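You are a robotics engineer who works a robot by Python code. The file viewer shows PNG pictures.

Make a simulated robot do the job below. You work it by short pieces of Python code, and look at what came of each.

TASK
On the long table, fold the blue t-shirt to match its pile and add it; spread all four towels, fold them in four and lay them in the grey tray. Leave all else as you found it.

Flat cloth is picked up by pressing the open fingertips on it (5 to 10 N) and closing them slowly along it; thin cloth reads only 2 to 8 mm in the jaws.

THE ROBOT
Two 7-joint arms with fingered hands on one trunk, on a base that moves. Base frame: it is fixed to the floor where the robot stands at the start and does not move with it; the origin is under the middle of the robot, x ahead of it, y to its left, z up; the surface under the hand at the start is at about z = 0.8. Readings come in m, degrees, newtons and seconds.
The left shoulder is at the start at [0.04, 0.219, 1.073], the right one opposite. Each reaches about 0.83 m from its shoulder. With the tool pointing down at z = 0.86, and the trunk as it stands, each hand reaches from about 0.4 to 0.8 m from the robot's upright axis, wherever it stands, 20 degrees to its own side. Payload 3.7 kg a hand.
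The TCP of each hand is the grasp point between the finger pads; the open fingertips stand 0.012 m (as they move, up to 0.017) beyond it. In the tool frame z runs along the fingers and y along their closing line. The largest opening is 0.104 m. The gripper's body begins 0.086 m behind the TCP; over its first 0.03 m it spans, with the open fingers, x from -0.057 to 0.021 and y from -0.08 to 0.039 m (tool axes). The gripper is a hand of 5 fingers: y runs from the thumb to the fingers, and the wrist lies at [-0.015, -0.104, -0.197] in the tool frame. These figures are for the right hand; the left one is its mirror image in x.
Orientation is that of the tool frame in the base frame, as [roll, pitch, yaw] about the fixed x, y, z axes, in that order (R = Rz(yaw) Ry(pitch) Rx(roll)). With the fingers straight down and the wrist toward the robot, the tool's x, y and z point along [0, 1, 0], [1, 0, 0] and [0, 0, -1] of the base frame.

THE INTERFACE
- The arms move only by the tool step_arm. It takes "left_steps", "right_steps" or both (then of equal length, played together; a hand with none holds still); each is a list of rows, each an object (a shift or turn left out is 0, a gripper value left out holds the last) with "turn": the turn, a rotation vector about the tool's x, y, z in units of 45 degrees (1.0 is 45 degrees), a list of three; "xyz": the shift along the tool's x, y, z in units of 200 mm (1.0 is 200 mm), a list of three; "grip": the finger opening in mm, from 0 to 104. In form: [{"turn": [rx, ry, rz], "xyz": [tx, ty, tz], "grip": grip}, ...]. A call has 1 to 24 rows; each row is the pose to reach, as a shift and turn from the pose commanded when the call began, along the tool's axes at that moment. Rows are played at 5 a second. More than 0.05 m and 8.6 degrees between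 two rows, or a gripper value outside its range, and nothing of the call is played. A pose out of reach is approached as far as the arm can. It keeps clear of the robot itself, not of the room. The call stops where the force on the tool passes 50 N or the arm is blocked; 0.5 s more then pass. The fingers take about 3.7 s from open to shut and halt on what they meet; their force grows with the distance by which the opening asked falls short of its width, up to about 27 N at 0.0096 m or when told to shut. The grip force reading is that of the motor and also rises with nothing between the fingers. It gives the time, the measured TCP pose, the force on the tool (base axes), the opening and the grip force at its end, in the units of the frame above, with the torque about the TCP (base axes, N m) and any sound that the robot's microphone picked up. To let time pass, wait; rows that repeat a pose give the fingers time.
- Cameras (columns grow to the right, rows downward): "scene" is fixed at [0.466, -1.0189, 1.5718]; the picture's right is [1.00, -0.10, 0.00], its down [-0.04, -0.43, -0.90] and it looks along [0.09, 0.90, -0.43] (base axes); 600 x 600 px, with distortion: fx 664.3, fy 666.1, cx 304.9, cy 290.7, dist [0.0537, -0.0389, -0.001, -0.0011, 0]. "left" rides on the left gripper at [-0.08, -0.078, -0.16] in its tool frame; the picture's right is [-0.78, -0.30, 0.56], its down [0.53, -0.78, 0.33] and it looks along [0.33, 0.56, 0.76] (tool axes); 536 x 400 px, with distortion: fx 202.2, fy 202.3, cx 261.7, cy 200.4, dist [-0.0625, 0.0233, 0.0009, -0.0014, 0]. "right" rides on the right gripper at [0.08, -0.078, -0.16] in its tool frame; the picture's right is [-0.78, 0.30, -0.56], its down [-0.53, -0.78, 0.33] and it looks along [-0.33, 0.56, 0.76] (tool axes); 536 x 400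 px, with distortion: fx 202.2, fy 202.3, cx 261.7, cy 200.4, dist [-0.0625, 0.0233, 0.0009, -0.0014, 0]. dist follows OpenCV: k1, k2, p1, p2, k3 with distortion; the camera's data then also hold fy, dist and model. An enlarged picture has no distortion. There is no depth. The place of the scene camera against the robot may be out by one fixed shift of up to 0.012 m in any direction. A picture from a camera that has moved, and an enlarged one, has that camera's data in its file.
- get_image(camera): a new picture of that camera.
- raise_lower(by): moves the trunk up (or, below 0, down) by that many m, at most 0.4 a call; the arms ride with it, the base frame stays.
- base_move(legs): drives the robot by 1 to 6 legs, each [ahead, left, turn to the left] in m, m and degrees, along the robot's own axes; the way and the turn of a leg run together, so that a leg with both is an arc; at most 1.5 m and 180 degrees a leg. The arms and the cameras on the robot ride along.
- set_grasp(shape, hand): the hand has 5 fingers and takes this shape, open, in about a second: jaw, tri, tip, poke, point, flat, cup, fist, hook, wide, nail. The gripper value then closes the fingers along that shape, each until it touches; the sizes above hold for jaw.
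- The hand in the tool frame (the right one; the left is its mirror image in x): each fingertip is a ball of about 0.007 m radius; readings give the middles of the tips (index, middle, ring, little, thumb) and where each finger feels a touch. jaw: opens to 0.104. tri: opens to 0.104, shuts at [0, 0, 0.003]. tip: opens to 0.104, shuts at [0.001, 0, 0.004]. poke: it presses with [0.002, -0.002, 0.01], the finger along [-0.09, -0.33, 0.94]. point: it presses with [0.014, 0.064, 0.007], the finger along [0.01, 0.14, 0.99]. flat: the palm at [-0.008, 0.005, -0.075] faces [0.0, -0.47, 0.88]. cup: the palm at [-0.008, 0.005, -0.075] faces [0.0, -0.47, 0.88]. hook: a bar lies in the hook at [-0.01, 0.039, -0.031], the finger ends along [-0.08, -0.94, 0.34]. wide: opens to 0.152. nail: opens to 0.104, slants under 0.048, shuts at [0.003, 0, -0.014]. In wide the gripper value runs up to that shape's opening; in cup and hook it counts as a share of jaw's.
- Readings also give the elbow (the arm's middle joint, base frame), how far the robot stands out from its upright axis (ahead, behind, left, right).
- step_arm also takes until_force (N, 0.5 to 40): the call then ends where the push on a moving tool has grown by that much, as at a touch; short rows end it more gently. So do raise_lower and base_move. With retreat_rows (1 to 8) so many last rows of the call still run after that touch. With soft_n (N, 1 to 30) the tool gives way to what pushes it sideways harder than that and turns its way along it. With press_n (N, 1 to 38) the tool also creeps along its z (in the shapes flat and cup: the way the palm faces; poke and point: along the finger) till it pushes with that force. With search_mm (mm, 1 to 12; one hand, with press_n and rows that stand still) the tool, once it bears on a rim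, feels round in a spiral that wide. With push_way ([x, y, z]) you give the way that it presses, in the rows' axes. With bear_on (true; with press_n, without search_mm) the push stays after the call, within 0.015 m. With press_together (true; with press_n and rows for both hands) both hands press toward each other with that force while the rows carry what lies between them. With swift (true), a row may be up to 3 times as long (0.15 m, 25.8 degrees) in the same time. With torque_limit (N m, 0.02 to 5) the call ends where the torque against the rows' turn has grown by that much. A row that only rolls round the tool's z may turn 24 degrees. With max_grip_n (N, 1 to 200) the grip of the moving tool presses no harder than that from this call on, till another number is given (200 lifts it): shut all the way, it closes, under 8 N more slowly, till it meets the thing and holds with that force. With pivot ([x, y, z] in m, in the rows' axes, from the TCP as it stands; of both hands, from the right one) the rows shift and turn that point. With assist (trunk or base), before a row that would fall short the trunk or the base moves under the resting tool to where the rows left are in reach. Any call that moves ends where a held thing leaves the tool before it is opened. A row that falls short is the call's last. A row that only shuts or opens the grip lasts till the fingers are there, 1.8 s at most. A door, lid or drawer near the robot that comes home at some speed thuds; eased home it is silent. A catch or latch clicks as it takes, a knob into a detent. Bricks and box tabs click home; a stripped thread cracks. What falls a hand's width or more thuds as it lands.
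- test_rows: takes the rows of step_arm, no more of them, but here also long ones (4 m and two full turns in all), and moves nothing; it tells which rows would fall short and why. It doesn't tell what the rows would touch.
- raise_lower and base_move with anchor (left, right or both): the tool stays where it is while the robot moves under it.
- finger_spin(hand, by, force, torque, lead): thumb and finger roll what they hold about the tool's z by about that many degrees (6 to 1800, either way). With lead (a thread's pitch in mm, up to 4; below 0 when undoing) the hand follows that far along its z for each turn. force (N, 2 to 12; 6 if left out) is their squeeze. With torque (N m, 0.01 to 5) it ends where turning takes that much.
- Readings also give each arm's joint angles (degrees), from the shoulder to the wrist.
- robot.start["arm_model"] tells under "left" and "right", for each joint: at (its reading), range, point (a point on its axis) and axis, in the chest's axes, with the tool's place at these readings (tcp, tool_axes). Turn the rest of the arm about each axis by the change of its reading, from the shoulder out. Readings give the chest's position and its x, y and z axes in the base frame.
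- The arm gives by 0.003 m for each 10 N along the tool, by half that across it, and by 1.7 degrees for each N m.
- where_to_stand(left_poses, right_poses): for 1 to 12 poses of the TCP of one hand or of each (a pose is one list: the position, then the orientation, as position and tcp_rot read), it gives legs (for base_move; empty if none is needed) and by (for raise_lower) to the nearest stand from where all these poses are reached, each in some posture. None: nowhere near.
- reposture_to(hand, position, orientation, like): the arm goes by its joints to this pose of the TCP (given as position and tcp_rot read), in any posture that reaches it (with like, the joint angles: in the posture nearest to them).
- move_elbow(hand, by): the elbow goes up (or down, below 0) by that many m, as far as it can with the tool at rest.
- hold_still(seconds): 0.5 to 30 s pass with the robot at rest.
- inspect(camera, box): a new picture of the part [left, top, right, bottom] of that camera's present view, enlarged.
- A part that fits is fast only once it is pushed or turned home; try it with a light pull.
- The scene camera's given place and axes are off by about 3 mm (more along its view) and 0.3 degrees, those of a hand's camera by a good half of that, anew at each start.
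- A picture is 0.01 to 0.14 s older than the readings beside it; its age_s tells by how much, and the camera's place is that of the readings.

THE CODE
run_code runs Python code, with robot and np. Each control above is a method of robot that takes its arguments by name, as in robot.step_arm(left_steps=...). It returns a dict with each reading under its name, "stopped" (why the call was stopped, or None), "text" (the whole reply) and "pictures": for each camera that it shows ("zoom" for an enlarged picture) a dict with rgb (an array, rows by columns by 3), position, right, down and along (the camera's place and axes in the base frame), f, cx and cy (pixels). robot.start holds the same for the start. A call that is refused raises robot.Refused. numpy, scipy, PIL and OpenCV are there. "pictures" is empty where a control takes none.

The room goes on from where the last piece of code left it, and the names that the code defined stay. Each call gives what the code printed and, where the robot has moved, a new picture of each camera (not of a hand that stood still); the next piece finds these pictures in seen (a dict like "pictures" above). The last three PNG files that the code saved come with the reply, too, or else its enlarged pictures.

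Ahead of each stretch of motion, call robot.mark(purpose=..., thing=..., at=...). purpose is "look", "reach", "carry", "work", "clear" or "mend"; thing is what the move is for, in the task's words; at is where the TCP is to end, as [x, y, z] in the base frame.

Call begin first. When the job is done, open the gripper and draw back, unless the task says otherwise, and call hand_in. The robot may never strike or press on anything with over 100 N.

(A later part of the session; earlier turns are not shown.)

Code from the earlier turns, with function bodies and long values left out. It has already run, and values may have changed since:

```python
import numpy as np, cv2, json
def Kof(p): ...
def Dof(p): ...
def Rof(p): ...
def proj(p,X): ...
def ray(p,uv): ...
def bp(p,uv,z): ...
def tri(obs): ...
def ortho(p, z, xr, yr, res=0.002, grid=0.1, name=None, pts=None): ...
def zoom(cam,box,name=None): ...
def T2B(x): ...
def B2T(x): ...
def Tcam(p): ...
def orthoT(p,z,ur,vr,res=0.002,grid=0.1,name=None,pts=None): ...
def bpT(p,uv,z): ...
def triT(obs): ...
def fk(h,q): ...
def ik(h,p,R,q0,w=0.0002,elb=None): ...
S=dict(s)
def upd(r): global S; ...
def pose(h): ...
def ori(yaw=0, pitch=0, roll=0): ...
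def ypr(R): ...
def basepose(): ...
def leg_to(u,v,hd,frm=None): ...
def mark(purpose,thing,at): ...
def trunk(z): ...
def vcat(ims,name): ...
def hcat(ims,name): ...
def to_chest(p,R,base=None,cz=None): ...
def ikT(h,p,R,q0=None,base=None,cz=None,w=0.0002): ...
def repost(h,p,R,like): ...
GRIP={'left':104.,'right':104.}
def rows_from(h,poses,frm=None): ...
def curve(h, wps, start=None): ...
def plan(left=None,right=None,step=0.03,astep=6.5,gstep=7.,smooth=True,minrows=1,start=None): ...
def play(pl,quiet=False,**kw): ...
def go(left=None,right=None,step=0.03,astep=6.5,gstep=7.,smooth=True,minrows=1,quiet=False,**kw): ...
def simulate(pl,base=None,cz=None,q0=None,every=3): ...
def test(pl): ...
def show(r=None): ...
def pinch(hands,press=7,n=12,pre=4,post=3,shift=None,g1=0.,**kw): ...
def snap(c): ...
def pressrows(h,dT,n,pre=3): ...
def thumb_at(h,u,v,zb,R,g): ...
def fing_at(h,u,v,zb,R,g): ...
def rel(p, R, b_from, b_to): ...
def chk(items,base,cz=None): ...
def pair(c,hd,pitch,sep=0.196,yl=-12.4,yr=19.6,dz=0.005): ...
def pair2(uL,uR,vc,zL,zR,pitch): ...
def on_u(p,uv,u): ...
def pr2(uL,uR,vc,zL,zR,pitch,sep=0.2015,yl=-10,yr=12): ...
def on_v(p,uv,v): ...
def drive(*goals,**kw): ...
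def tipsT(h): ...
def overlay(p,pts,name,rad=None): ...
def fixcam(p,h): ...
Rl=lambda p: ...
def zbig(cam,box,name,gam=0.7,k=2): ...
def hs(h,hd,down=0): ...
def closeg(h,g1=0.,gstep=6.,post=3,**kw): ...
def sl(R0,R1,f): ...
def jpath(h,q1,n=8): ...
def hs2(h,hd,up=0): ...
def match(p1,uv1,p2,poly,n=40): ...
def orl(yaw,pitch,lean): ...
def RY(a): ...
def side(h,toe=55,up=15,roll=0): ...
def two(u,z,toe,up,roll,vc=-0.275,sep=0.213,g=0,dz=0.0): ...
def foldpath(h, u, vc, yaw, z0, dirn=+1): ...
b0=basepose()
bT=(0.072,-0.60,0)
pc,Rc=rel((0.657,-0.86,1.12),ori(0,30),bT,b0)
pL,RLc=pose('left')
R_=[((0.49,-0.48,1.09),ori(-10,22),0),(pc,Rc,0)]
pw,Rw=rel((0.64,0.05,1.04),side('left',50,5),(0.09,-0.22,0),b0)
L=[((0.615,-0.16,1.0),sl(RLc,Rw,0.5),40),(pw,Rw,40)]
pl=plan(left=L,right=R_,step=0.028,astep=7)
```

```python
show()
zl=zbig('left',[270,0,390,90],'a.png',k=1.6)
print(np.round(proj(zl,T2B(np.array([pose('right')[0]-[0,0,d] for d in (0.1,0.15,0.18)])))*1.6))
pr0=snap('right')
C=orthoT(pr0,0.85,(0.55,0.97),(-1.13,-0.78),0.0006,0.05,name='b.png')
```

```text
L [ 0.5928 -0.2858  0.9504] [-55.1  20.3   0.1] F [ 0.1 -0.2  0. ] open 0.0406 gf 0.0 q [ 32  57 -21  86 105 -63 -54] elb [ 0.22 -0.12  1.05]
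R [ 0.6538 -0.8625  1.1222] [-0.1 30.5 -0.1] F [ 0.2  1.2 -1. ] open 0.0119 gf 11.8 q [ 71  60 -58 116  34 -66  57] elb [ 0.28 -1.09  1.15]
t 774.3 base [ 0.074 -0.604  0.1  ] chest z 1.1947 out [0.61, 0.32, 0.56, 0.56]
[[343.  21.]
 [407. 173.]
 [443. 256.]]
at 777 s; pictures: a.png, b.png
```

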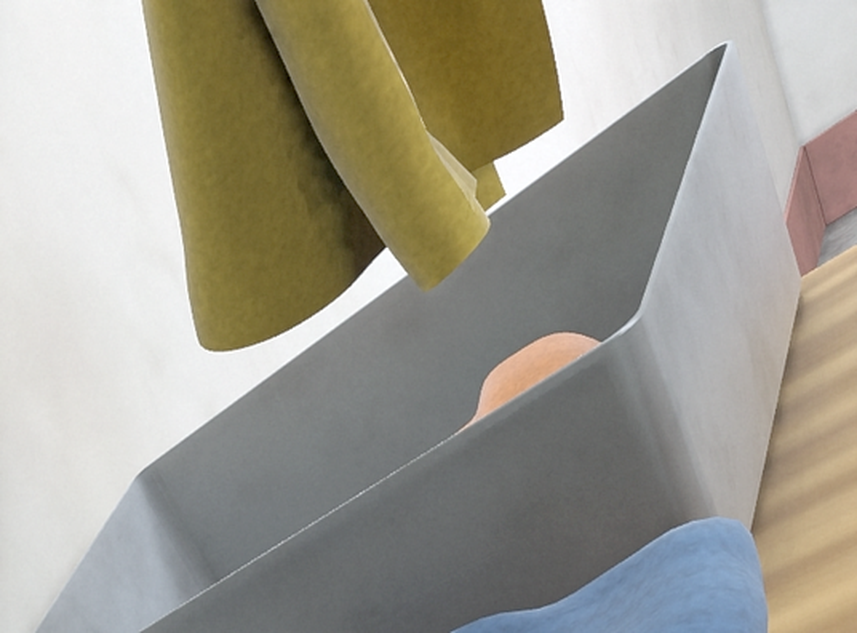

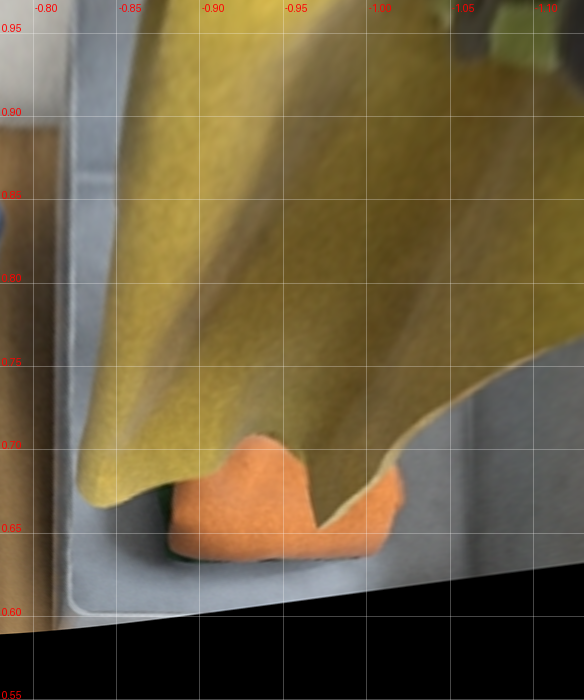

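```python
for v_ in (-0.89,-0.94,-1.0): print(v_,np.round(on_v(zl,np.array([[560,333],[500,362],[595,342]])/1.6,v_),3).tolist())
print(np.round(on_v(zl,np.array([[215,350],[430,290],[490,222]])/1.6,-0.80),3),np.round(on_v(zl,np.array([[563,120],[505,195]])/1.6,-0.91),3))
vT=-0.945
arc=[(0.80,1.10,38),(0.85,1.06,40),(0.853,1.012,40),(0.815,1.006,39),(0.777,0.997,37),(0.735,0.972,32),(0.708,0.937,27),(0.695,0.908,22),(0.69,0.893,20)]
pl=plan(right=[((a,vT,b),ori(0,c),0) for a,b,c in arc],step=0.02)
simulate(pl,every=4);test(pl)
```

```text
-0.89 [[0.635, -0.89, 0.888], [0.659, -0.89, 0.891], [0.626, -0.89, 0.877]]
-0.94 [[0.649, -0.94, 0.874], [0.674, -0.94, 0.877], [0.638, -0.94, 0.863]]
-1.0 [[0.665, -1.0, 0.857], [0.692, -1.0, 0.861], [0.654, -1.0, 0.845]]
[[ 0.716 -0.8    0.976]
 [ 0.642 -0.8    0.949]
 [ 0.618 -0.8    0.955]] [[ 0.615 -0.91   0.946]
 [ 0.641 -0.91   0.937]]
r 0 [ 0.666 -0.873  1.122] [ 71  61 -58 114  34 -63  55] elb [ 0.28 -1.09  1.15] 
r 4 [ 0.72  -0.915  1.118] [ 71  59 -59 100  35 -51  49] elb [ 0.29 -1.08  1.15] 
r 8 [ 0.791 -0.945  1.103] [ 71  52 -60  80  35 -36  42] elb [ 0.32 -1.06  1.14] 
r 12 [ 0.853 -0.945  1.026] [ 67  39 -61  57  28 -20  41] elb [ 0.36 -1.01  1.11] 
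r 16 [ 0.772 -0.945  0.995] [ 55  52 -55  82  19 -30  52] elb [ 0.29 -1.06  1.09] 
r 20 [ 0.713 -0.945  0.945] [ 50  58 -57  92  23 -35  54] elb [ 0.26 -1.08  1.09] 
r 24 [ 0.69  -0.945  0.893] [ 49  58 -61  90  28 -37  51] elb [ 0.26 -1.08  1.08] 
every row is in reach
right fingertips at the last pose, as now bent (base frame): [[0.464, -1.08, 0.894], [0.459, -1.097, 0.893], [0.449, -1.112, 0.894], [0.442, -1.125, 0.907], [0.441, -1.08, 0.888]]
at 777 s; pictures: scene
```

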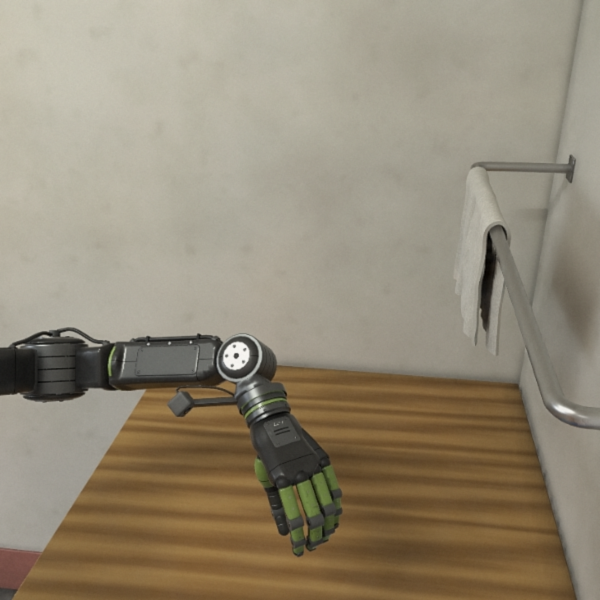

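```python
mark('carry','yellow towel',(0.69,vT,0.893))
arc1=[(0.79,1.10,38),(0.838,1.06,40),(0.842,1.014,40),(0.812,1.006,39),(0.775,0.997,37)]
r=go(right=[((a,vT,b),ori(0,c),0) for a,b,c in arc1],step=0.018)
zl=zbig('left',[250,0,390,105],'a.png',k=1.6)
zr=zbig('right',[100,130,400,400],'b.png',k=1.6)
```

```text
| stops so far: 1
L [ 0.5939 -0.2875  0.9502] [-55.1  20.2   0.1] F [0.3 0.2 0.1] open 0.0406 gf 0.0 q [ 32  57 -21  86 105 -63 -54] elb [ 0.22 -0.12  1.05]
R [ 0.7761 -0.9459  0.9962] [-0.2 37.   0.3] F [ 0.2  1.2 -1.1] open 0.0115 gf 12.1 q [ 54  50 -53  81  19 -30  50] elb [ 0.29 -1.06  1.08]
t 781.8 base [ 0.074 -0.604  0.1  ] chest z 1.1949 out [0.74, 0.32, 0.55, 0.53]
at 782 s; pictures: scene, right, a.png, b.png
```

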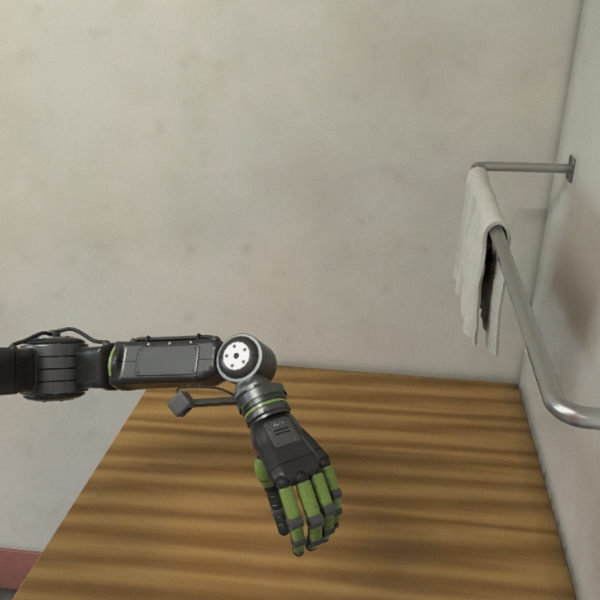

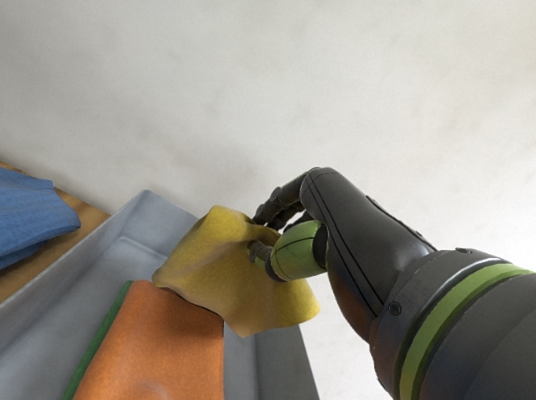

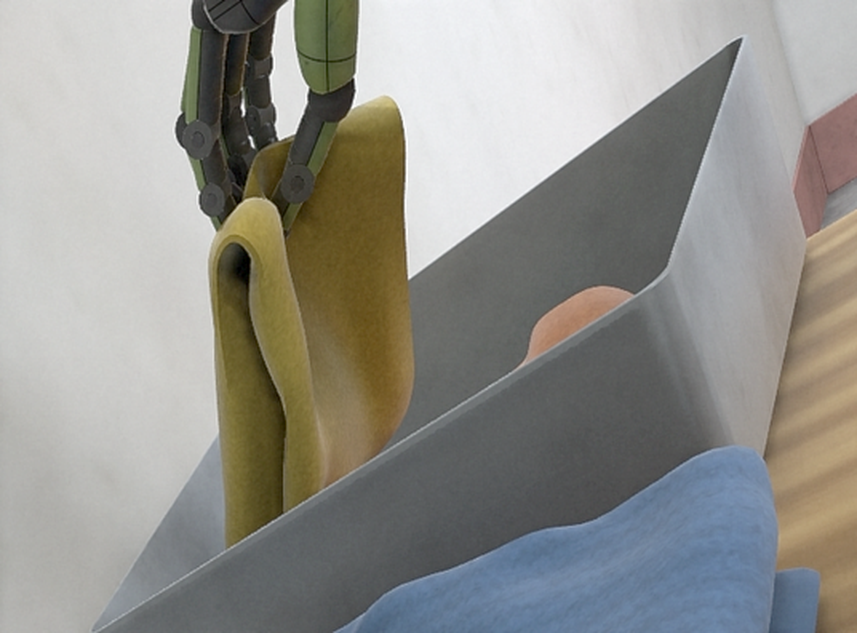

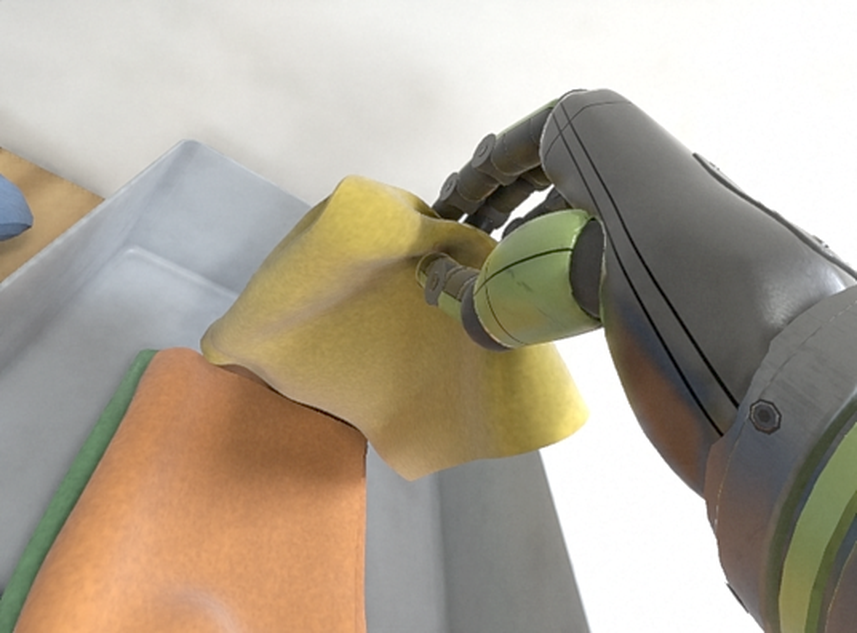

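```python
print('yellow',np.round(bpT(zr,np.array([[205,350],[410,480]])/1.6,0.85),3))
print('orange',np.round(bpT(zr,np.array([[160,350],[365,435],[365,620],[20,620]])/1.6,0.838),3))
print(np.round(bpT(zr,np.array([[345,178],[588,420]])/1.6,0.99),3))
```

```text
yellow [[ 0.814 -0.899  0.85 ]
 [ 0.785 -1.037  0.85 ]]
orange [[ 0.814 -0.879  0.838]
 [ 0.811 -1.011  0.838]
 [ 0.724 -1.019  0.838]
 [ 0.704 -0.886  0.838]]
[[ 0.799 -0.9    0.99 ]
 [ 0.729 -1.019  0.99 ]]
at 782 s; pictures: none, as the robot has not moved
```

```python
print(triT([(zl,np.array([250,200])/1.6),(zr,np.array([345,180])/1.6)]),triT([(zl,np.array([392,98])/1.6),(zr,np.array([586,420])/1.6)]))
arc2=[(0.735,-0.932,0.975,32,3),(0.706,-0.928,0.94,27,6),(0.692,-0.928,0.912,22,7),(0.686,-0.928,0.897,20,7)]
r=go(right=[((a,v_,b),ori(y_,c),0) for a,v_,b,c,y_ in arc2],step=0.014)
zl=zbig('left',[270,10,390,100],'a.png',k=1.6)
zr=zbig('right',[100,100,400,400],'b.png',k=1.6)
```

```text
(array([ 0.7567, -0.8926,  1.0099]), [0.0001, 0.0001]) (array([ 0.7256, -1.0153,  0.9902]), [0.0017, 0.0017])
  | stops so far: 1
L [ 0.5939 -0.2875  0.9502] [-55.1  20.2   0.1] F [0.  0.2 0.2] open 0.0406 gf 0.1 q [ 32  57 -22  86 105 -63 -54] elb [ 0.22 -0.12  1.05]
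R [ 0.6852 -0.9278  0.8968] [ 6.9 19.8 -0.1] F [ 0.3  1.2 -0.6] open 0.0123 gf 12.6 q [ 50  59 -62  91  36 -33  41] elb [ 0.26 -1.08  1.09]
t 784.7 base [ 0.074 -0.604  0.1  ] chest z 1.1949 out [0.66, 0.32, 0.55, 0.55]
at 785 s; pictures: scene, right, a.png, b.png
```

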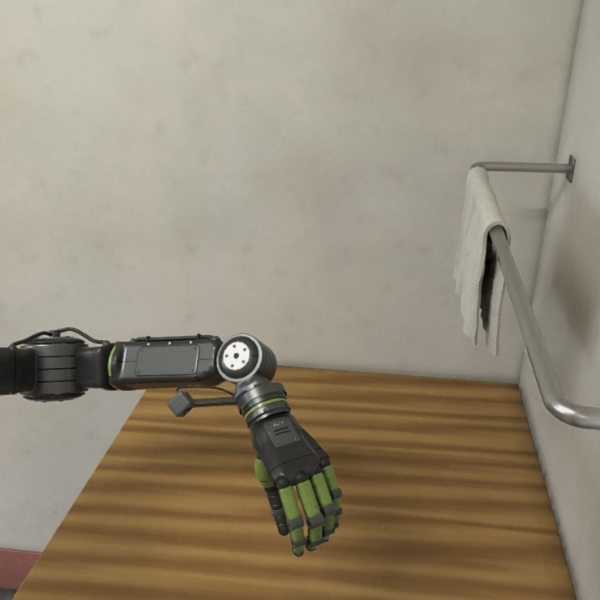

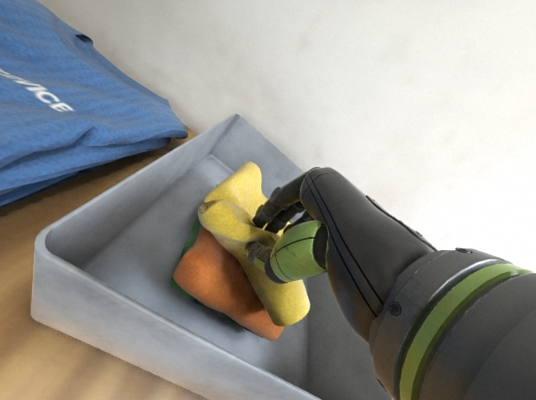

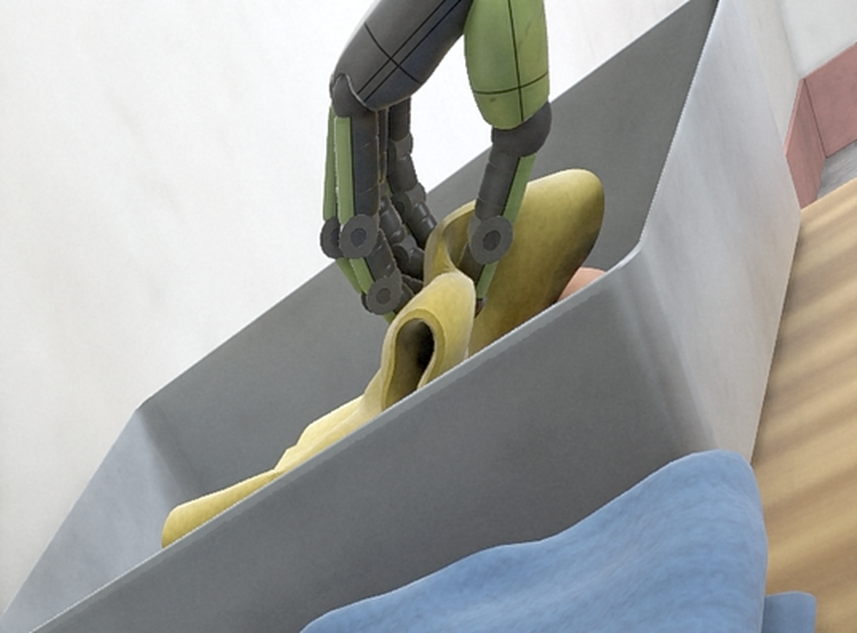

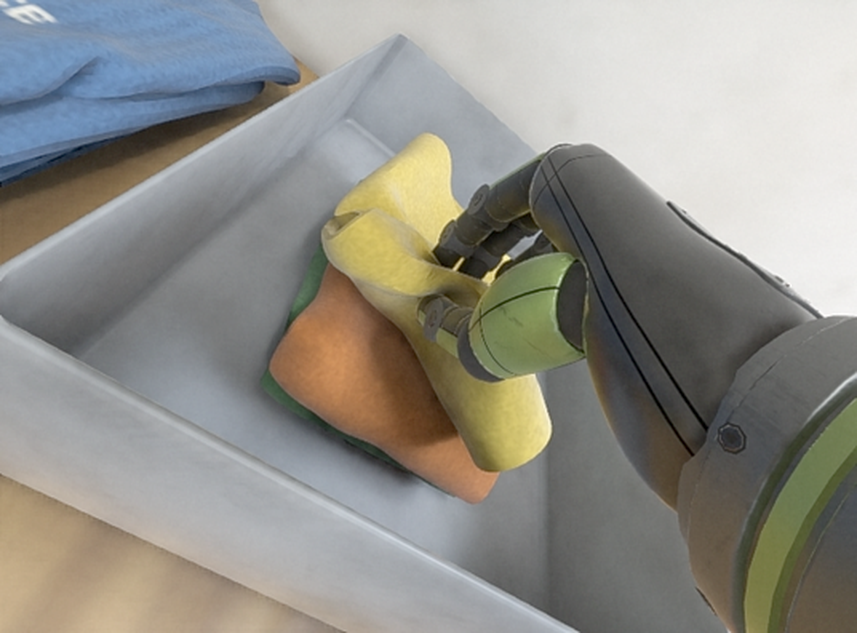

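```python
mark('clear','yellow towel',(0.64,-0.99,0.99))
GRIP['right']=12.
r=go(right=[((0.679,-0.928,0.898),ori(7,12),34),((0.67,-0.928,0.905),ori(7,4),54),((0.662,-0.935,0.95),ori(6,3),58),((0.64,-0.99,0.99),ori(5,10),50)],step=0.018,gstep=5,max_grip_n=200)
zl=zbig('left',[270,10,390,100],'a.png',k=1.6)
zr=zbig('right',[80,130,330,380],'b.png',k=1.6)
C=orthoT(snap('right'),0.865,(0.55,0.97),(-1.13,-0.78),0.0006,0.05,name='c.png')
```

```text
| stops so far: 1
L [ 0.5937 -0.2879  0.9505] [-55.1  20.2   0.1] F [-0.   0.1  0.2] open 0.0406 gf 0.0 q [ 32  57 -22  86 105 -63 -54] elb [ 0.22 -0.12  1.05]
R [ 0.6404 -0.9911  0.99  ] [ 5.3 10.2  0.1] F [ 0.5  1.3 -0.4] open 0.0497 gf 0.1 q [ 64  71 -62  96  65 -49  24] elb [ 0.23 -1.12  1.15]
t 788.2 base [ 0.074 -0.604  0.1  ] chest z 1.1955 out [0.63, 0.32, 0.55, 0.58]
at 788 s; pictures: scene, right, a.png, b.png, c.png
```

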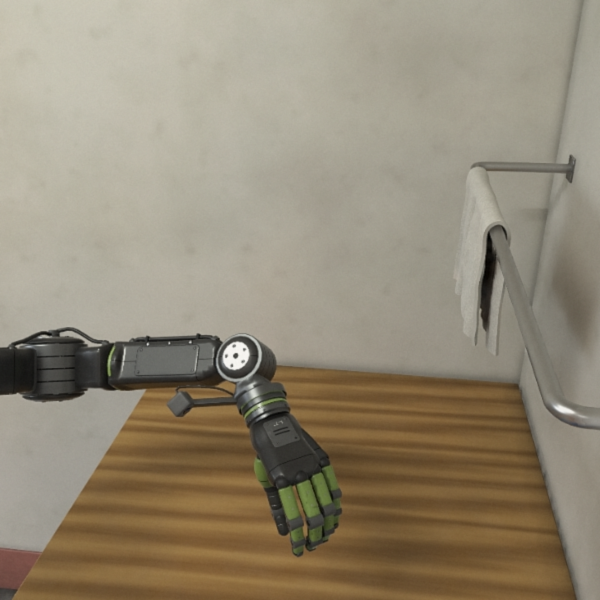

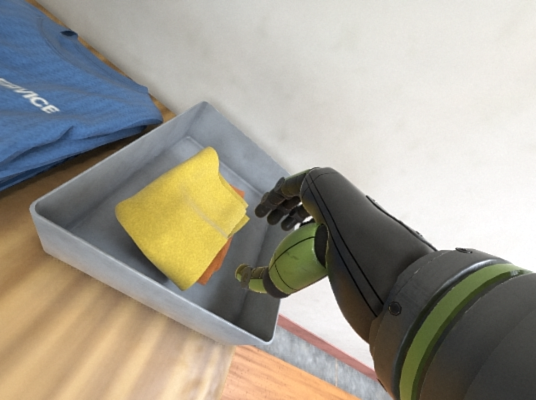

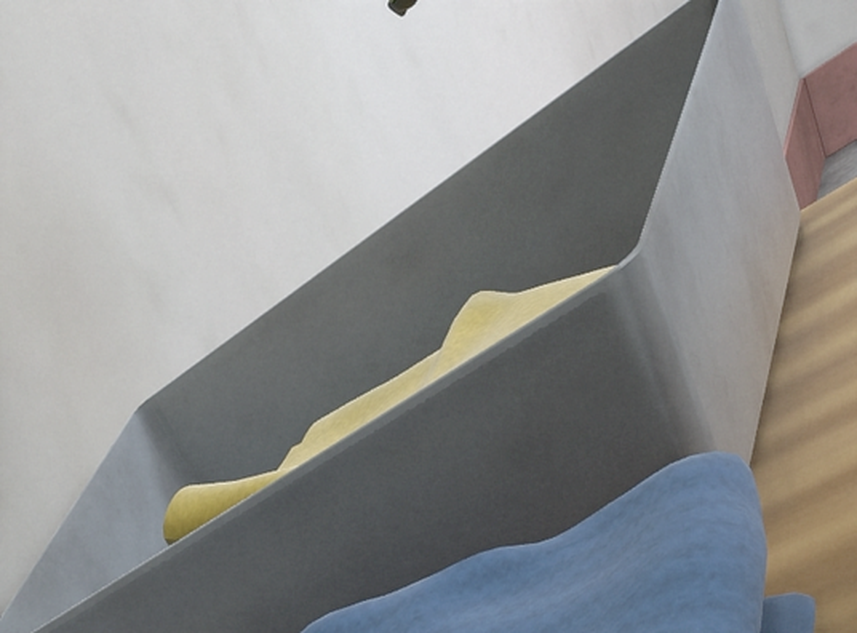

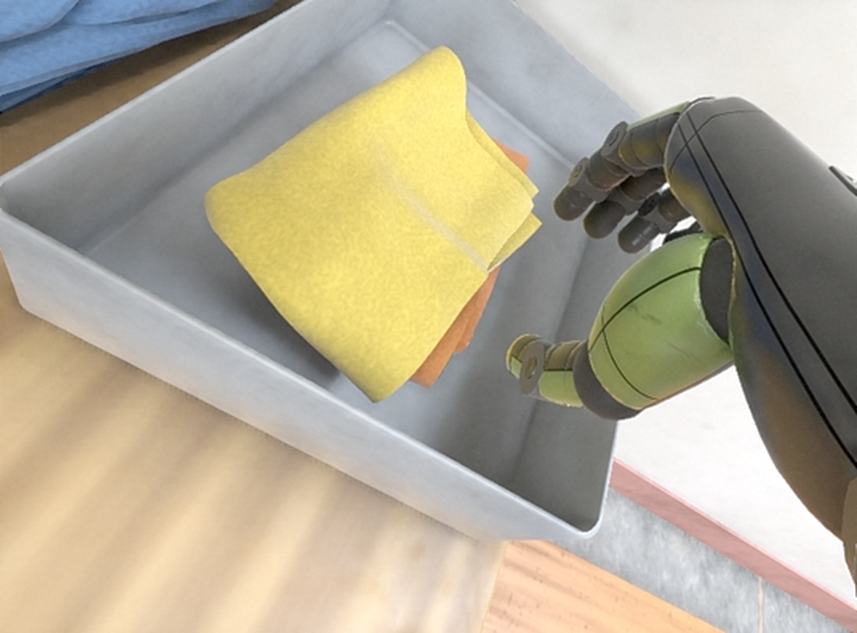

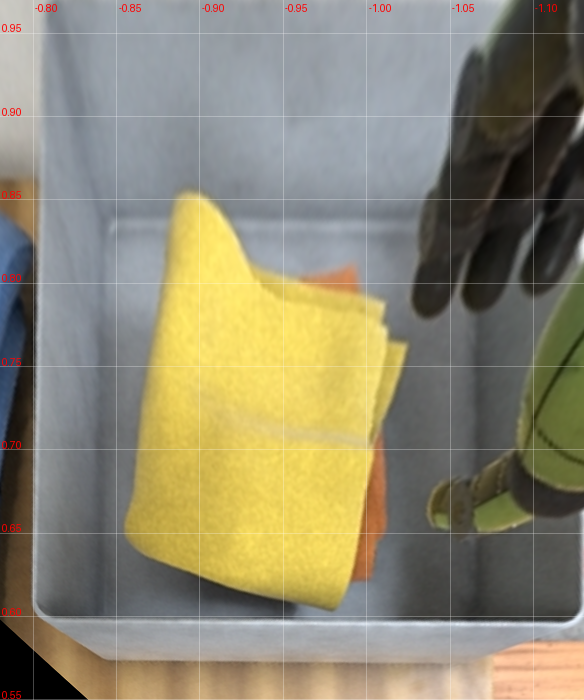

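```python
print('roll',triT([(zl,np.array([185,490])/1.6),(zr,np.array([440,50])/1.6)]))
print('ridge',triT([(zl,np.array([483,292])/1.6),(zr,np.array([487,268])/1.6)]))
print('corner',triT([(zl,np.array([313,423])/1.6),(zr,np.array([533,205])/1.6)]))
zr2=zbig('right',[190,160,270,300],'b.png',k=1.6)
zs=zbig('scene',[430,150,590,370],'a.png',k=1.6)
zl2=zbig('left',[0,0,200,150],'c.png',k=1.3)
```

```text
roll (array([ 0.8153, -0.8906,  0.8935]), [0.0023, 0.0023])
ridge (array([ 0.7004, -1.0011,  0.8667]), [0.002, 0.002])
corner (array([ 0.7978, -1.0184,  0.8484]), [0.0079, 0.0079])
at 788 s; pictures: b.png, a.png, c.png
```

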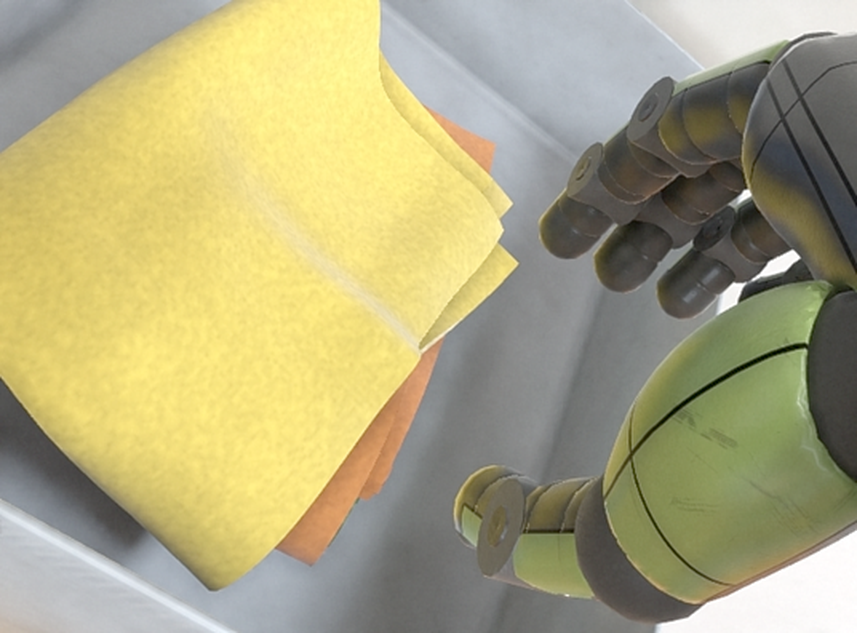

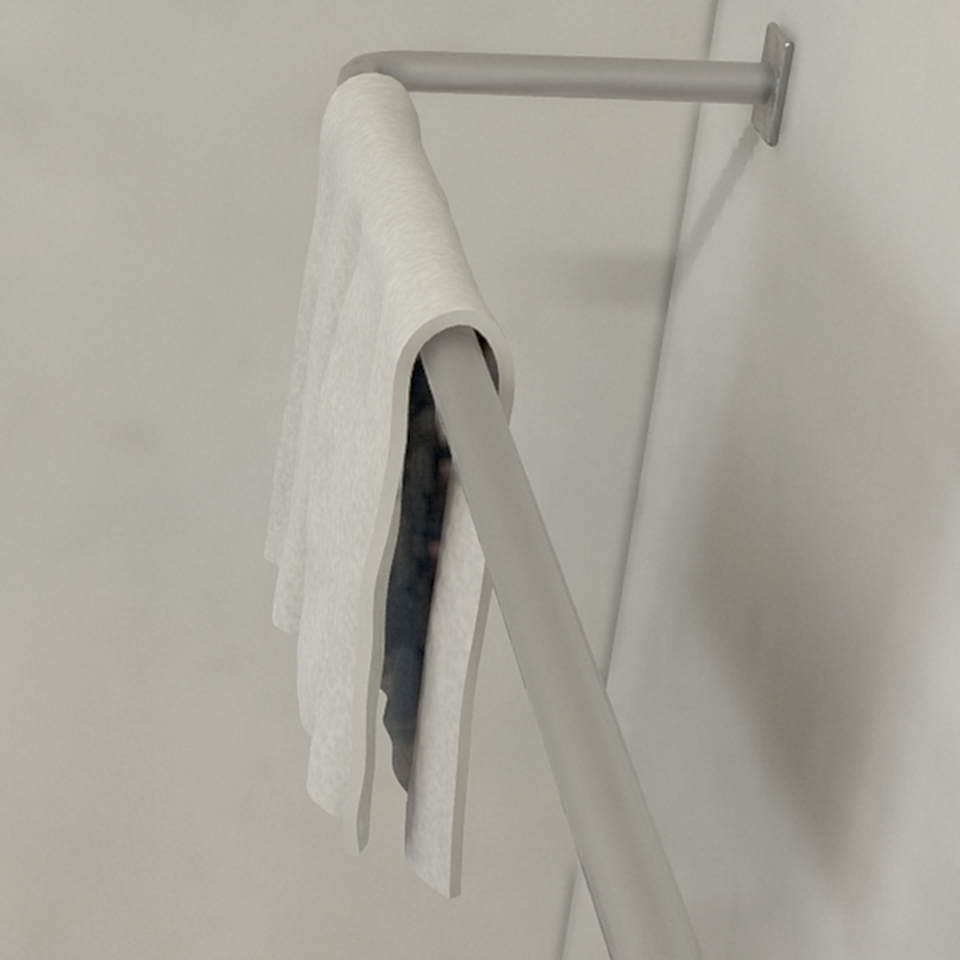

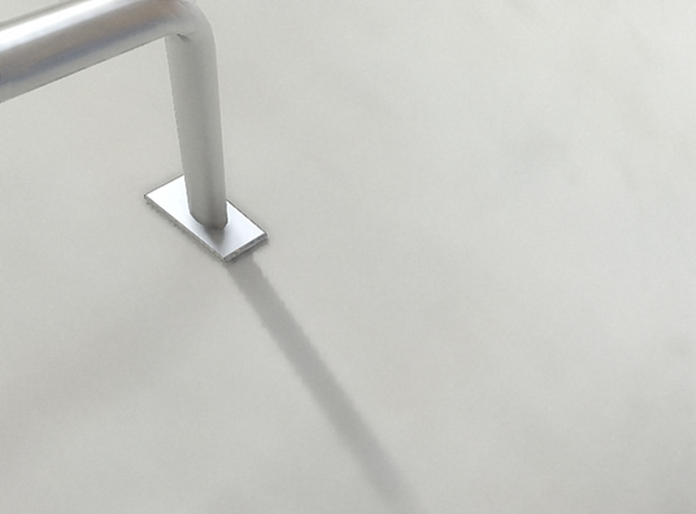

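```python
zf=fixcam(zs,'right')
print('front R',np.round(on_v(zf,np.array([[360,852],[362,750],[372,600]])/1.6,-0.081),4).tolist())
print('back R',np.round(on_v(zf,np.array([[455,897],[462,760]])/1.6,-0.085),4).tolist())
print('front L',np.round(on_v(fixcam(zs,'left'),np.array([[266,556],[340,85]])/1.6,0.175),4).tolist())
print('side arm',np.round(on_u(zf,np.array([[770,82]])/1.6,0.965),3))
for bW in [(0.09,-0.22,0),(0.085,-0.20,0),(0.085,-0.18,0),(0.07,-0.22,10)]:
    print('BASE',bW)
    for h,p,R,q0 in [('right',(0.80,-0.105,1.13),side('right',58,8),[47,12,-25,72,26,-14,96]),('right',(0.80,-0.055,1.13),side('right',58,8),[47,12,-25,72,26,-14,96]),('left',(0.79,0.145,1.125),side('left',60,8),[40,10,0,80,44,-39,64]),('left',(0.68,0.12,1.07),side('left',55,8),[19,6,7,109,44,-39,64])]:
        q,e,a,pts=ikT(h,p,R,q0,bW);print('  ',h[0],p,np.round(q).astype(int),'elb',np.round(pts[3],2),'wr',np.round(pts[5],3),round(e,4),round(a,1))
```

```text
front R [[0.8116, -0.081, 1.1093], [0.8084, -0.081, 1.1446], [0.8059, -0.081, 1.1946]]
back R [[0.841, -0.085, 1.098], [0.8373, -0.085, 1.1454]]
front L [[0.8003, 0.175, 1.1005], [0.8089, 0.175, 1.2872]]
side arm [[0.965 0.208 1.28 ]]
BASE (0.09, -0.22, 0)
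   r (0.8, -0.105, 1.13) [ 46 -16 -21  64 -20 -17 117] elb [ 0.36 -0.34  1.  ] wr [ 0.609 -0.214  1.088] 0.0 0.0
   r (0.8, -0.055, 1.13) [ 51 -18 -29  54 -45 -18 149] elb [ 0.37 -0.33  1.02] wr [ 0.609 -0.164  1.088] 0.0 0.0
   l (0.79, 0.145, 1.125) [ 46  22  19  59  84 -51  24] elb [0.35 0.13 1.01] wr [0.603 0.26  1.083] 0.0 0.0
   l (0.68, 0.12, 1.07) [ 18  17  24  94  80 -45  36] elb [0.24 0.1  0.91] wr [0.484 0.218 1.028] 0.0 0.0
BASE (0.085, -0.2, 0)
   r (0.8, -0.105, 1.13) [ 45 -15 -19  65 -12 -16 109] elb [ 0.36 -0.33  1.  ] wr [ 0.609 -0.214  1.088] 0.0 0.0
   r (0.8, -0.055, 1.13) [ 50 -17 -26  56 -37 -16 139] elb [ 0.37 -0.31  1.02] wr [ 0.609 -0.164  1.088] 0.0 0.0
   l (0.79, 0.145, 1.125) [ 45  21  17  61  83 -49  26] elb [0.35 0.14 1.  ] wr [0.603 0.26  1.083] 0.0 0.0
   l (0.68, 0.12, 1.07) [ 17  16  22  95  77 -43  38] elb [0.23 0.12 0.91] wr [0.484 0.218 1.028] 0.0 0.0
BASE (0.085, -0.18, 0)
   r (0.8, -0.105, 1.13) [ 45 -11 -20  68  -7 -17 108] elb [ 0.36 -0.33  0.99] wr [ 0.609 -0.214  1.088] 0.0 0.0
   r (0.8, -0.055, 1.13) [ 48 -15 -25  60 -28 -16 131] elb [ 0.36 -0.31  1.01] wr [ 0.609 -0.164  1.088] 0.0 0.0
   l (0.79, 0.145, 1.125) [ 44  20  14  65  82 -46  29] elb [0.34 0.15 0.99] wr [0.603 0.26  1.083] 0.0 0.0
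   l (0.68, 0.12, 1.07) [ 17  14  20  97  74 -41  41] elb [0.23 0.13 0.91] wr [0.484 0.218 1.028] 0.0 0.0
BASE (0.07, -0.22, 10)
   r (0.8, -0.105, 1.13) [ 43  -9 -13  71 -15 -19 111] elb [ 0.36 -0.34  0.98] wr [ 0.609 -0.214  1.088] 0.0 0.0
   r (0.8, -0.055, 1.13) [ 47 -13 -16  63 -33 -18 129] elb [ 0.37 -0.31  1.  ] wr [ 0.609 -0.164  1.088] 0.0 0.0
   l (0.79, 0.145, 1.125) [ 65  11  20  29  81 -52   5] elb [0.34 0.12 1.08] wr [0.603 0.26  1.083] 0.0 0.0
   l (0.68, 0.12, 1.07) [ 31   9  15  80  77 -46  29] elb [0.24 0.09 0.94] wr [0.484 0.218 1.028] 0.0 0.0
at 788 s; pictures: none, as the robot has not moved
```

```python
bW=(0.085,-0.19,0);b0=basepose()
pLw,RLw=rel((0.68,0.11,1.07),side('left',52,8),bW,b0)
qL,e,a,pts=ikT('left',pLw,RLw,[19,6,7,105,50,-39,60]);print(np.round(qL),e,a,pts[3],pLw)
jpath('left',qL)
pRw,RRw=rel((0.745,-0.17,1.13),side('right',58,8),bW,b0)
qR,e,a,pts=ikT('right',pRw,RRw,[35,-5,-15,85,10,-20,95]);print(np.round(qR),e,a,pts[3],pRw)
pR,RRc=pose('right')
pl=plan(right=[((0.66,-0.82,1.07),sl(RRc,RRw,0.45),36),(pRw,RRw,24)],step=0.035,astep=7.5);simulate(pl,every=2);test(pl)
```

```text
[ 15.  15.  18. 100.  70. -37.  45.] 1.4268574625786999e-07 9.780014270513531e-05 [ 0.2117 -0.2956  0.9063] [ 0.6681 -0.3034  1.07  ]
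0.0 [ 0.595 -0.288  0.951] z [ 0.2  -0.29 -0.94] elb [ 0.22 -0.12  1.05] wr [ 0.51 -0.14  1.1 ]
0.12 [ 0.611 -0.316  0.964] z [ 0.2 -0.4 -0.9] elb [ 0.23 -0.14  1.03] wr [ 0.51 -0.16  1.09]
0.25 [ 0.625 -0.339  0.98 ] z [ 0.21 -0.52 -0.83] elb [ 0.23 -0.16  1.01] wr [ 0.51 -0.18  1.09]
0.38 [ 0.638 -0.355  0.998] z [ 0.24 -0.64 -0.73] elb [ 0.23 -0.18  0.99] wr [ 0.51 -0.19  1.08]
0.5 [ 0.65  -0.363  1.018] z [ 0.29 -0.75 -0.59] elb [ 0.23 -0.2   0.97] wr [ 0.51 -0.2   1.07]
0.62 [ 0.659 -0.361  1.036] z [ 0.36 -0.83 -0.43] elb [ 0.23 -0.22  0.95] wr [ 0.5  -0.21  1.07]
0.75 [ 0.666 -0.351  1.053] z [ 0.43 -0.87 -0.25] elb [ 0.23 -0.24  0.93] wr [ 0.49 -0.21  1.05]
0.88 [ 0.67  -0.331  1.064] z [ 0.52 -0.85 -0.05] elb [ 0.22 -0.27  0.92] wr [ 0.48 -0.21  1.04]
1.0 [ 0.668 -0.303  1.07 ] z [ 0.61 -0.78  0.14] elb [ 0.21 -0.3   0.91] wr [ 0.47 -0.22  1.03]
[ 33.  -7. -17.  90.   6. -27.  94.] 3.71176148640224e-08 1.8716906912488824e-05 [ 0.3022 -0.7788  0.9435] [ 0.7336 -0.5833  1.13  ]
r 0 [ 0.641 -0.977  0.998] [ 63  71 -61  97  66 -48  27] elb [ 0.23 -1.12  1.15] 
r 2 [ 0.643 -0.945  1.016] [ 63  70 -60  99  68 -46  34] elb [ 0.23 -1.11  1.15] 
r 4 [ 0.647 -0.902  1.037] [ 62  69 -58 102  68 -43  45] elb [ 0.23 -1.11  1.15] 
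r 6 [ 0.656 -0.847  1.06 ] [ 60  66 -56 105  63 -38  62] elb [ 0.25 -1.1   1.13] 
r 8 [ 0.667 -0.783  1.082] [ 52  57 -48 107  48 -36  83] elb [ 0.27 -1.08  1.1 ] 
r 10 [ 0.684 -0.72   1.101] [ 45  43 -39 107  32 -37  98] elb [ 0.3  -1.03  1.04] 
r 12 [ 0.703 -0.664  1.115] [ 40  27 -34 103  17 -36 106] elb [ 0.31 -0.95  0.99] 
r 14 [ 0.719 -0.62   1.124] [ 37  13 -29  97   6 -32 110] elb [ 0.32 -0.88  0.96] 
r 16 [ 0.734 -0.583  1.13 ] [ 36   1 -25  90  -3 -27 113] elb [ 0.32 -0.82  0.95] 
every row is in reach
right fingertips at the last pose, as now bent (base frame): [[0.601, -0.761, 1.136], [0.603, -0.76, 1.119], [0.602, -0.761, 1.102], [0.596, -0.77, 1.085], [0.555, -0.715, 1.13]]
at 788 s; pictures: scene
```

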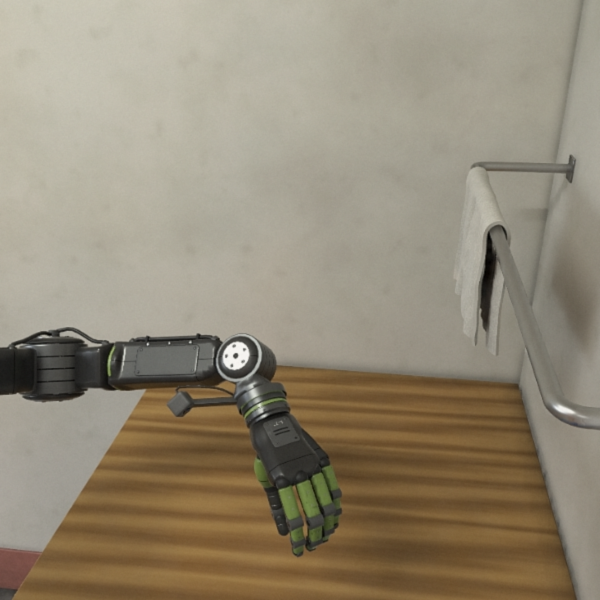

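```python
mark('reach','white towel',(0.745,-0.17,1.13))
r=play(pl,quiet=True)
r=repost('left',pLw,RLw,qL)
```

```text
Traceback (most recent call last):
  File "code267", line 3, in <module>
    r=repost('left',pLw,RLw,qL)
  File "code10", line 14, in repost
    r=upd(robot.reposture_to(hand=h,position=[float(x) for x in T2B(p)],orientation=[float(x) for x in e],like=[float(x) for x in like])); show(r); return r
          ~~~~~~~~~~~~~~~~~~^^^^^^^^^^^^^^^^^^^^^^^^^^^^^^^^^^^^^^^^^^^^^^^^^^^^^^^^^^^^^^^^^^^^^^^^^^^^^^^^^^^^^^^^^^^^^^^^^^^^^^^^^^^^
Refused: it found no way there; nothing moved
at 792 s; pictures: scene, right
```

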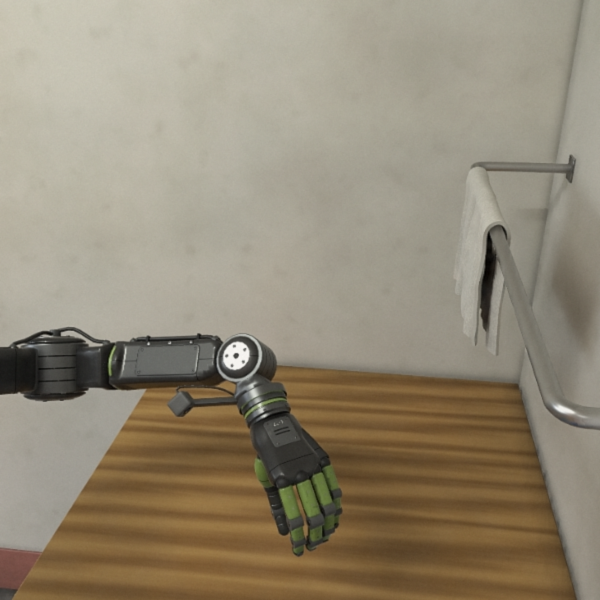

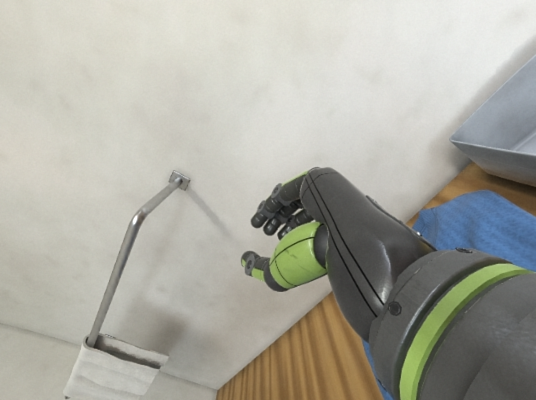

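```python
show()
def jway(h,q1,fs,g):
    q0=np.array(S[h+'_joint angles']);_,_,Rb,o=to_chest([0,0,0],np.eye(3));W=[]
    for f in fs:
        p,R,pts=fk(h,q0+(np.array(q1)-q0)*f);W.append((Rb@p+o,Rb@R,g))
    return W
W=jway('left',qL,[0.25,0.5,0.75],44)+[(pLw,RLw,46)]
pl=plan(left=W,step=0.03,astep=7);simulate(pl,every=2);test(pl)
```

```text
L [ 0.5938 -0.2871  0.9502] [-55.1  20.2   0.1] F [0.  0.2 0.2] open 0.0406 gf 0.1 q [ 32  57 -22  86 105 -62 -54] elb [ 0.22 -0.12  1.06]
R [ 0.7354 -0.5826  1.1294] [-32.3   0.1  98. ] F [ 1.4  0.5 -0.4] open 0.0262 gf 0.1 q [ 37   3 -28  90  -7 -27 120] elb [ 0.32 -0.83  0.96]
t 792.1 base [ 0.074 -0.604  0.1  ] chest z 1.1957 out [0.7, 0.32, 0.55, 0.29]
l 0 [ 0.599 -0.297  0.955] [ 32  56 -22  86 105 -61 -51] elb [ 0.22 -0.12  1.05] 
l 2 [ 0.61  -0.317  0.965] [ 32  55 -22  87 105 -56 -43] elb [ 0.23 -0.13  1.04] 
l 4 [ 0.622 -0.336  0.978] [ 31  54 -22  89 104 -50 -33] elb [ 0.23 -0.13  1.04] 
l 6 [ 0.635 -0.351  0.995] [ 30  52 -21  90 104 -44 -23] elb [ 0.23 -0.14  1.03] 
l 8 [ 0.648 -0.362  1.015] [ 28  51 -21  92 104 -35 -10] elb [ 0.23 -0.14  1.02] 
l 10 [ 0.658 -0.36   1.034] [ 26  51 -20  94 105 -27   2] elb [ 0.22 -0.14  1.02] 
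l 12 [ 0.666 -0.353  1.051] [ 24  52 -21  95 105 -17  15] elb [ 0.21 -0.14  1.02] 
l 14 [ 0.667 -0.342  1.06 ] [ 22  54 -24  97 108  -7  24] elb [ 0.2  -0.13  1.02] 
l 16 [ 0.668 -0.326  1.066] [ 20  55 -25  98 113   1  29] elb [ 0.2  -0.13  1.03] 
l 18 [ 0.668 -0.311  1.069] [ 19  56 -24  99 117   5  32] elb [ 0.19 -0.13  1.02] 
l 19 [ 0.668 -0.303  1.07 ] [ 18  56 -24  99 119   7  33] elb [ 0.19 -0.13  1.02] 
every row is in reach
left fingertips at the last pose, as now bent (base frame): [[0.603, -0.444, 1.077], [0.604, -0.446, 1.06], [0.604, -0.444, 1.043], [0.602, -0.435, 1.026], [0.553, -0.467, 1.07]]
at 792 s; pictures: scene
```

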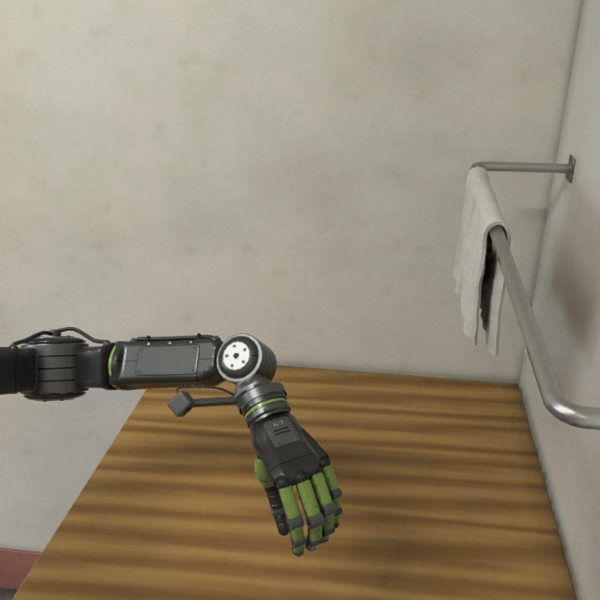

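```python
mark('reach','white towel',(0.68,0.11,1.07))
r=upd(robot.move_elbow(hand='left',by=-0.14));show(r)
W=jway('left',qL,[0.25,0.5,0.75],44)+[(pLw,RLw,46)]
pl=plan(left=W,step=0.03,astep=7);simulate(pl,every=3)
```

```text
| left hand out of reach, approached as far as the arm can: row 1
  | stops so far: 1
L [ 0.5941 -0.2871  0.9501] [-55.3  20.3   0.3] F [0.4 0.2 0.2] open 0.0406 gf 0.0 q [  31   23   21   86   66 -100  -57] elb [ 0.28 -0.25  0.96]
R [ 0.7353 -0.5821  1.1295] [-32.3   0.2  97.9] F [ 1.4  1.3 -0.6] open 0.0262 gf 0.1 q [ 38   3 -28  90  -7 -27 120] elb [ 0.32 -0.83  0.95]
t 793.8 base [ 0.074 -0.604  0.1  ] chest z 1.1944 out [0.7, 0.32, 0.52, 0.29]
l 0 [ 0.598 -0.291  0.952] [ 31  22  21  86  65 -99 -54] elb [ 0.28 -0.26  0.95] 
l 3 [ 0.612 -0.304  0.958] [ 31  18  24  88  63 -94 -44] elb [ 0.28 -0.28  0.95] 
l 6 [ 0.63  -0.317  0.971] [ 30  12  29  90  59 -89 -30] elb [ 0.28 -0.31  0.94] 
l 9 [ 0.649 -0.326  0.994] [ 30   5  34  93  55 -83 -14] elb [ 0.29 -0.35  0.93] 
l 12 [ 0.664 -0.325  1.022] [ 31  -2  40  95  54 -77   1] elb [ 0.29 -0.38  0.93] 
l 15 [ 0.667 -0.319  1.047] [ 32  -8  45  97  54 -73  13] elb [ 0.29 -0.42  0.94] 
l 18 [ 0.668 -0.307  1.065] [ 34 -12  49  99  53 -70  21] elb [ 0.3  -0.44  0.94] 
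l 19 [ 0.668 -0.303  1.07 ] [ 34 -13  50 100  53 -70  24] elb [ 0.3  -0.44  0.94]
at 794 s; pictures: scene
```

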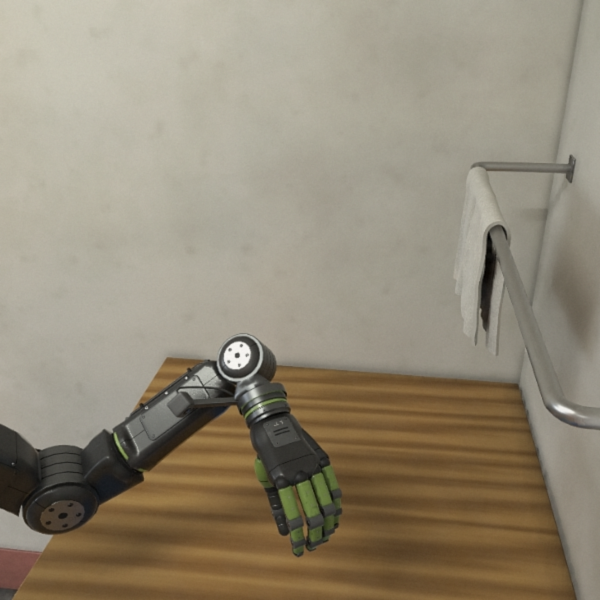

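```python
r=play(pl)
o=S['stands out'];print('left extent at the stand',bW[1]+o[2])
if bW[1]+o[2]<0.29:
    r=drive(bW)
```

```text
| stops so far: 1
L [ 0.6683 -0.3025  1.07  ] [ 38.4  -0.1 -98. ] F [-0.1 -0.7 -0.8] open 0.0455 gf 0.0 q [ 17  12  21 100  68 -40  44] elb [ 0.22 -0.31  0.9 ]
R [ 0.7353 -0.5822  1.1292] [-32.3   0.1  97.9] F [ 1.4  1.1 -0.6] open 0.0262 gf 0.1 q [ 38   3 -28  90  -7 -27 120] elb [ 0.32 -0.83  0.95]
t 798.3 base [ 0.074 -0.604  0.1  ] chest z 1.1945 out [0.7, 0.32, 0.44, 0.29]
left extent at the stand 0.25
  | stops so far: 1
L [0.6771 0.1152 1.0694] [ 38.5  -0.1 -98. ] F [ 0.  -0.6 -1. ] open 0.0455 gf 0.1 q [ 16  12  21 100  68 -40  44] elb [0.23 0.1  0.9 ]
R [ 0.7454 -0.1642  1.1295] [-32.1   0.2  97.9] F [ 1.5  1.1 -0.3] open 0.0262 gf 0.1 q [ 38   3 -28  90  -7 -27 120] elb [ 0.33 -0.41  0.96]
t 801.5 base [ 0.08  -0.185  0.5  ] chest z 1.1947 out [0.7, 0.32, 0.45, 0.28]
at 801 s; pictures: scene, right, left
```

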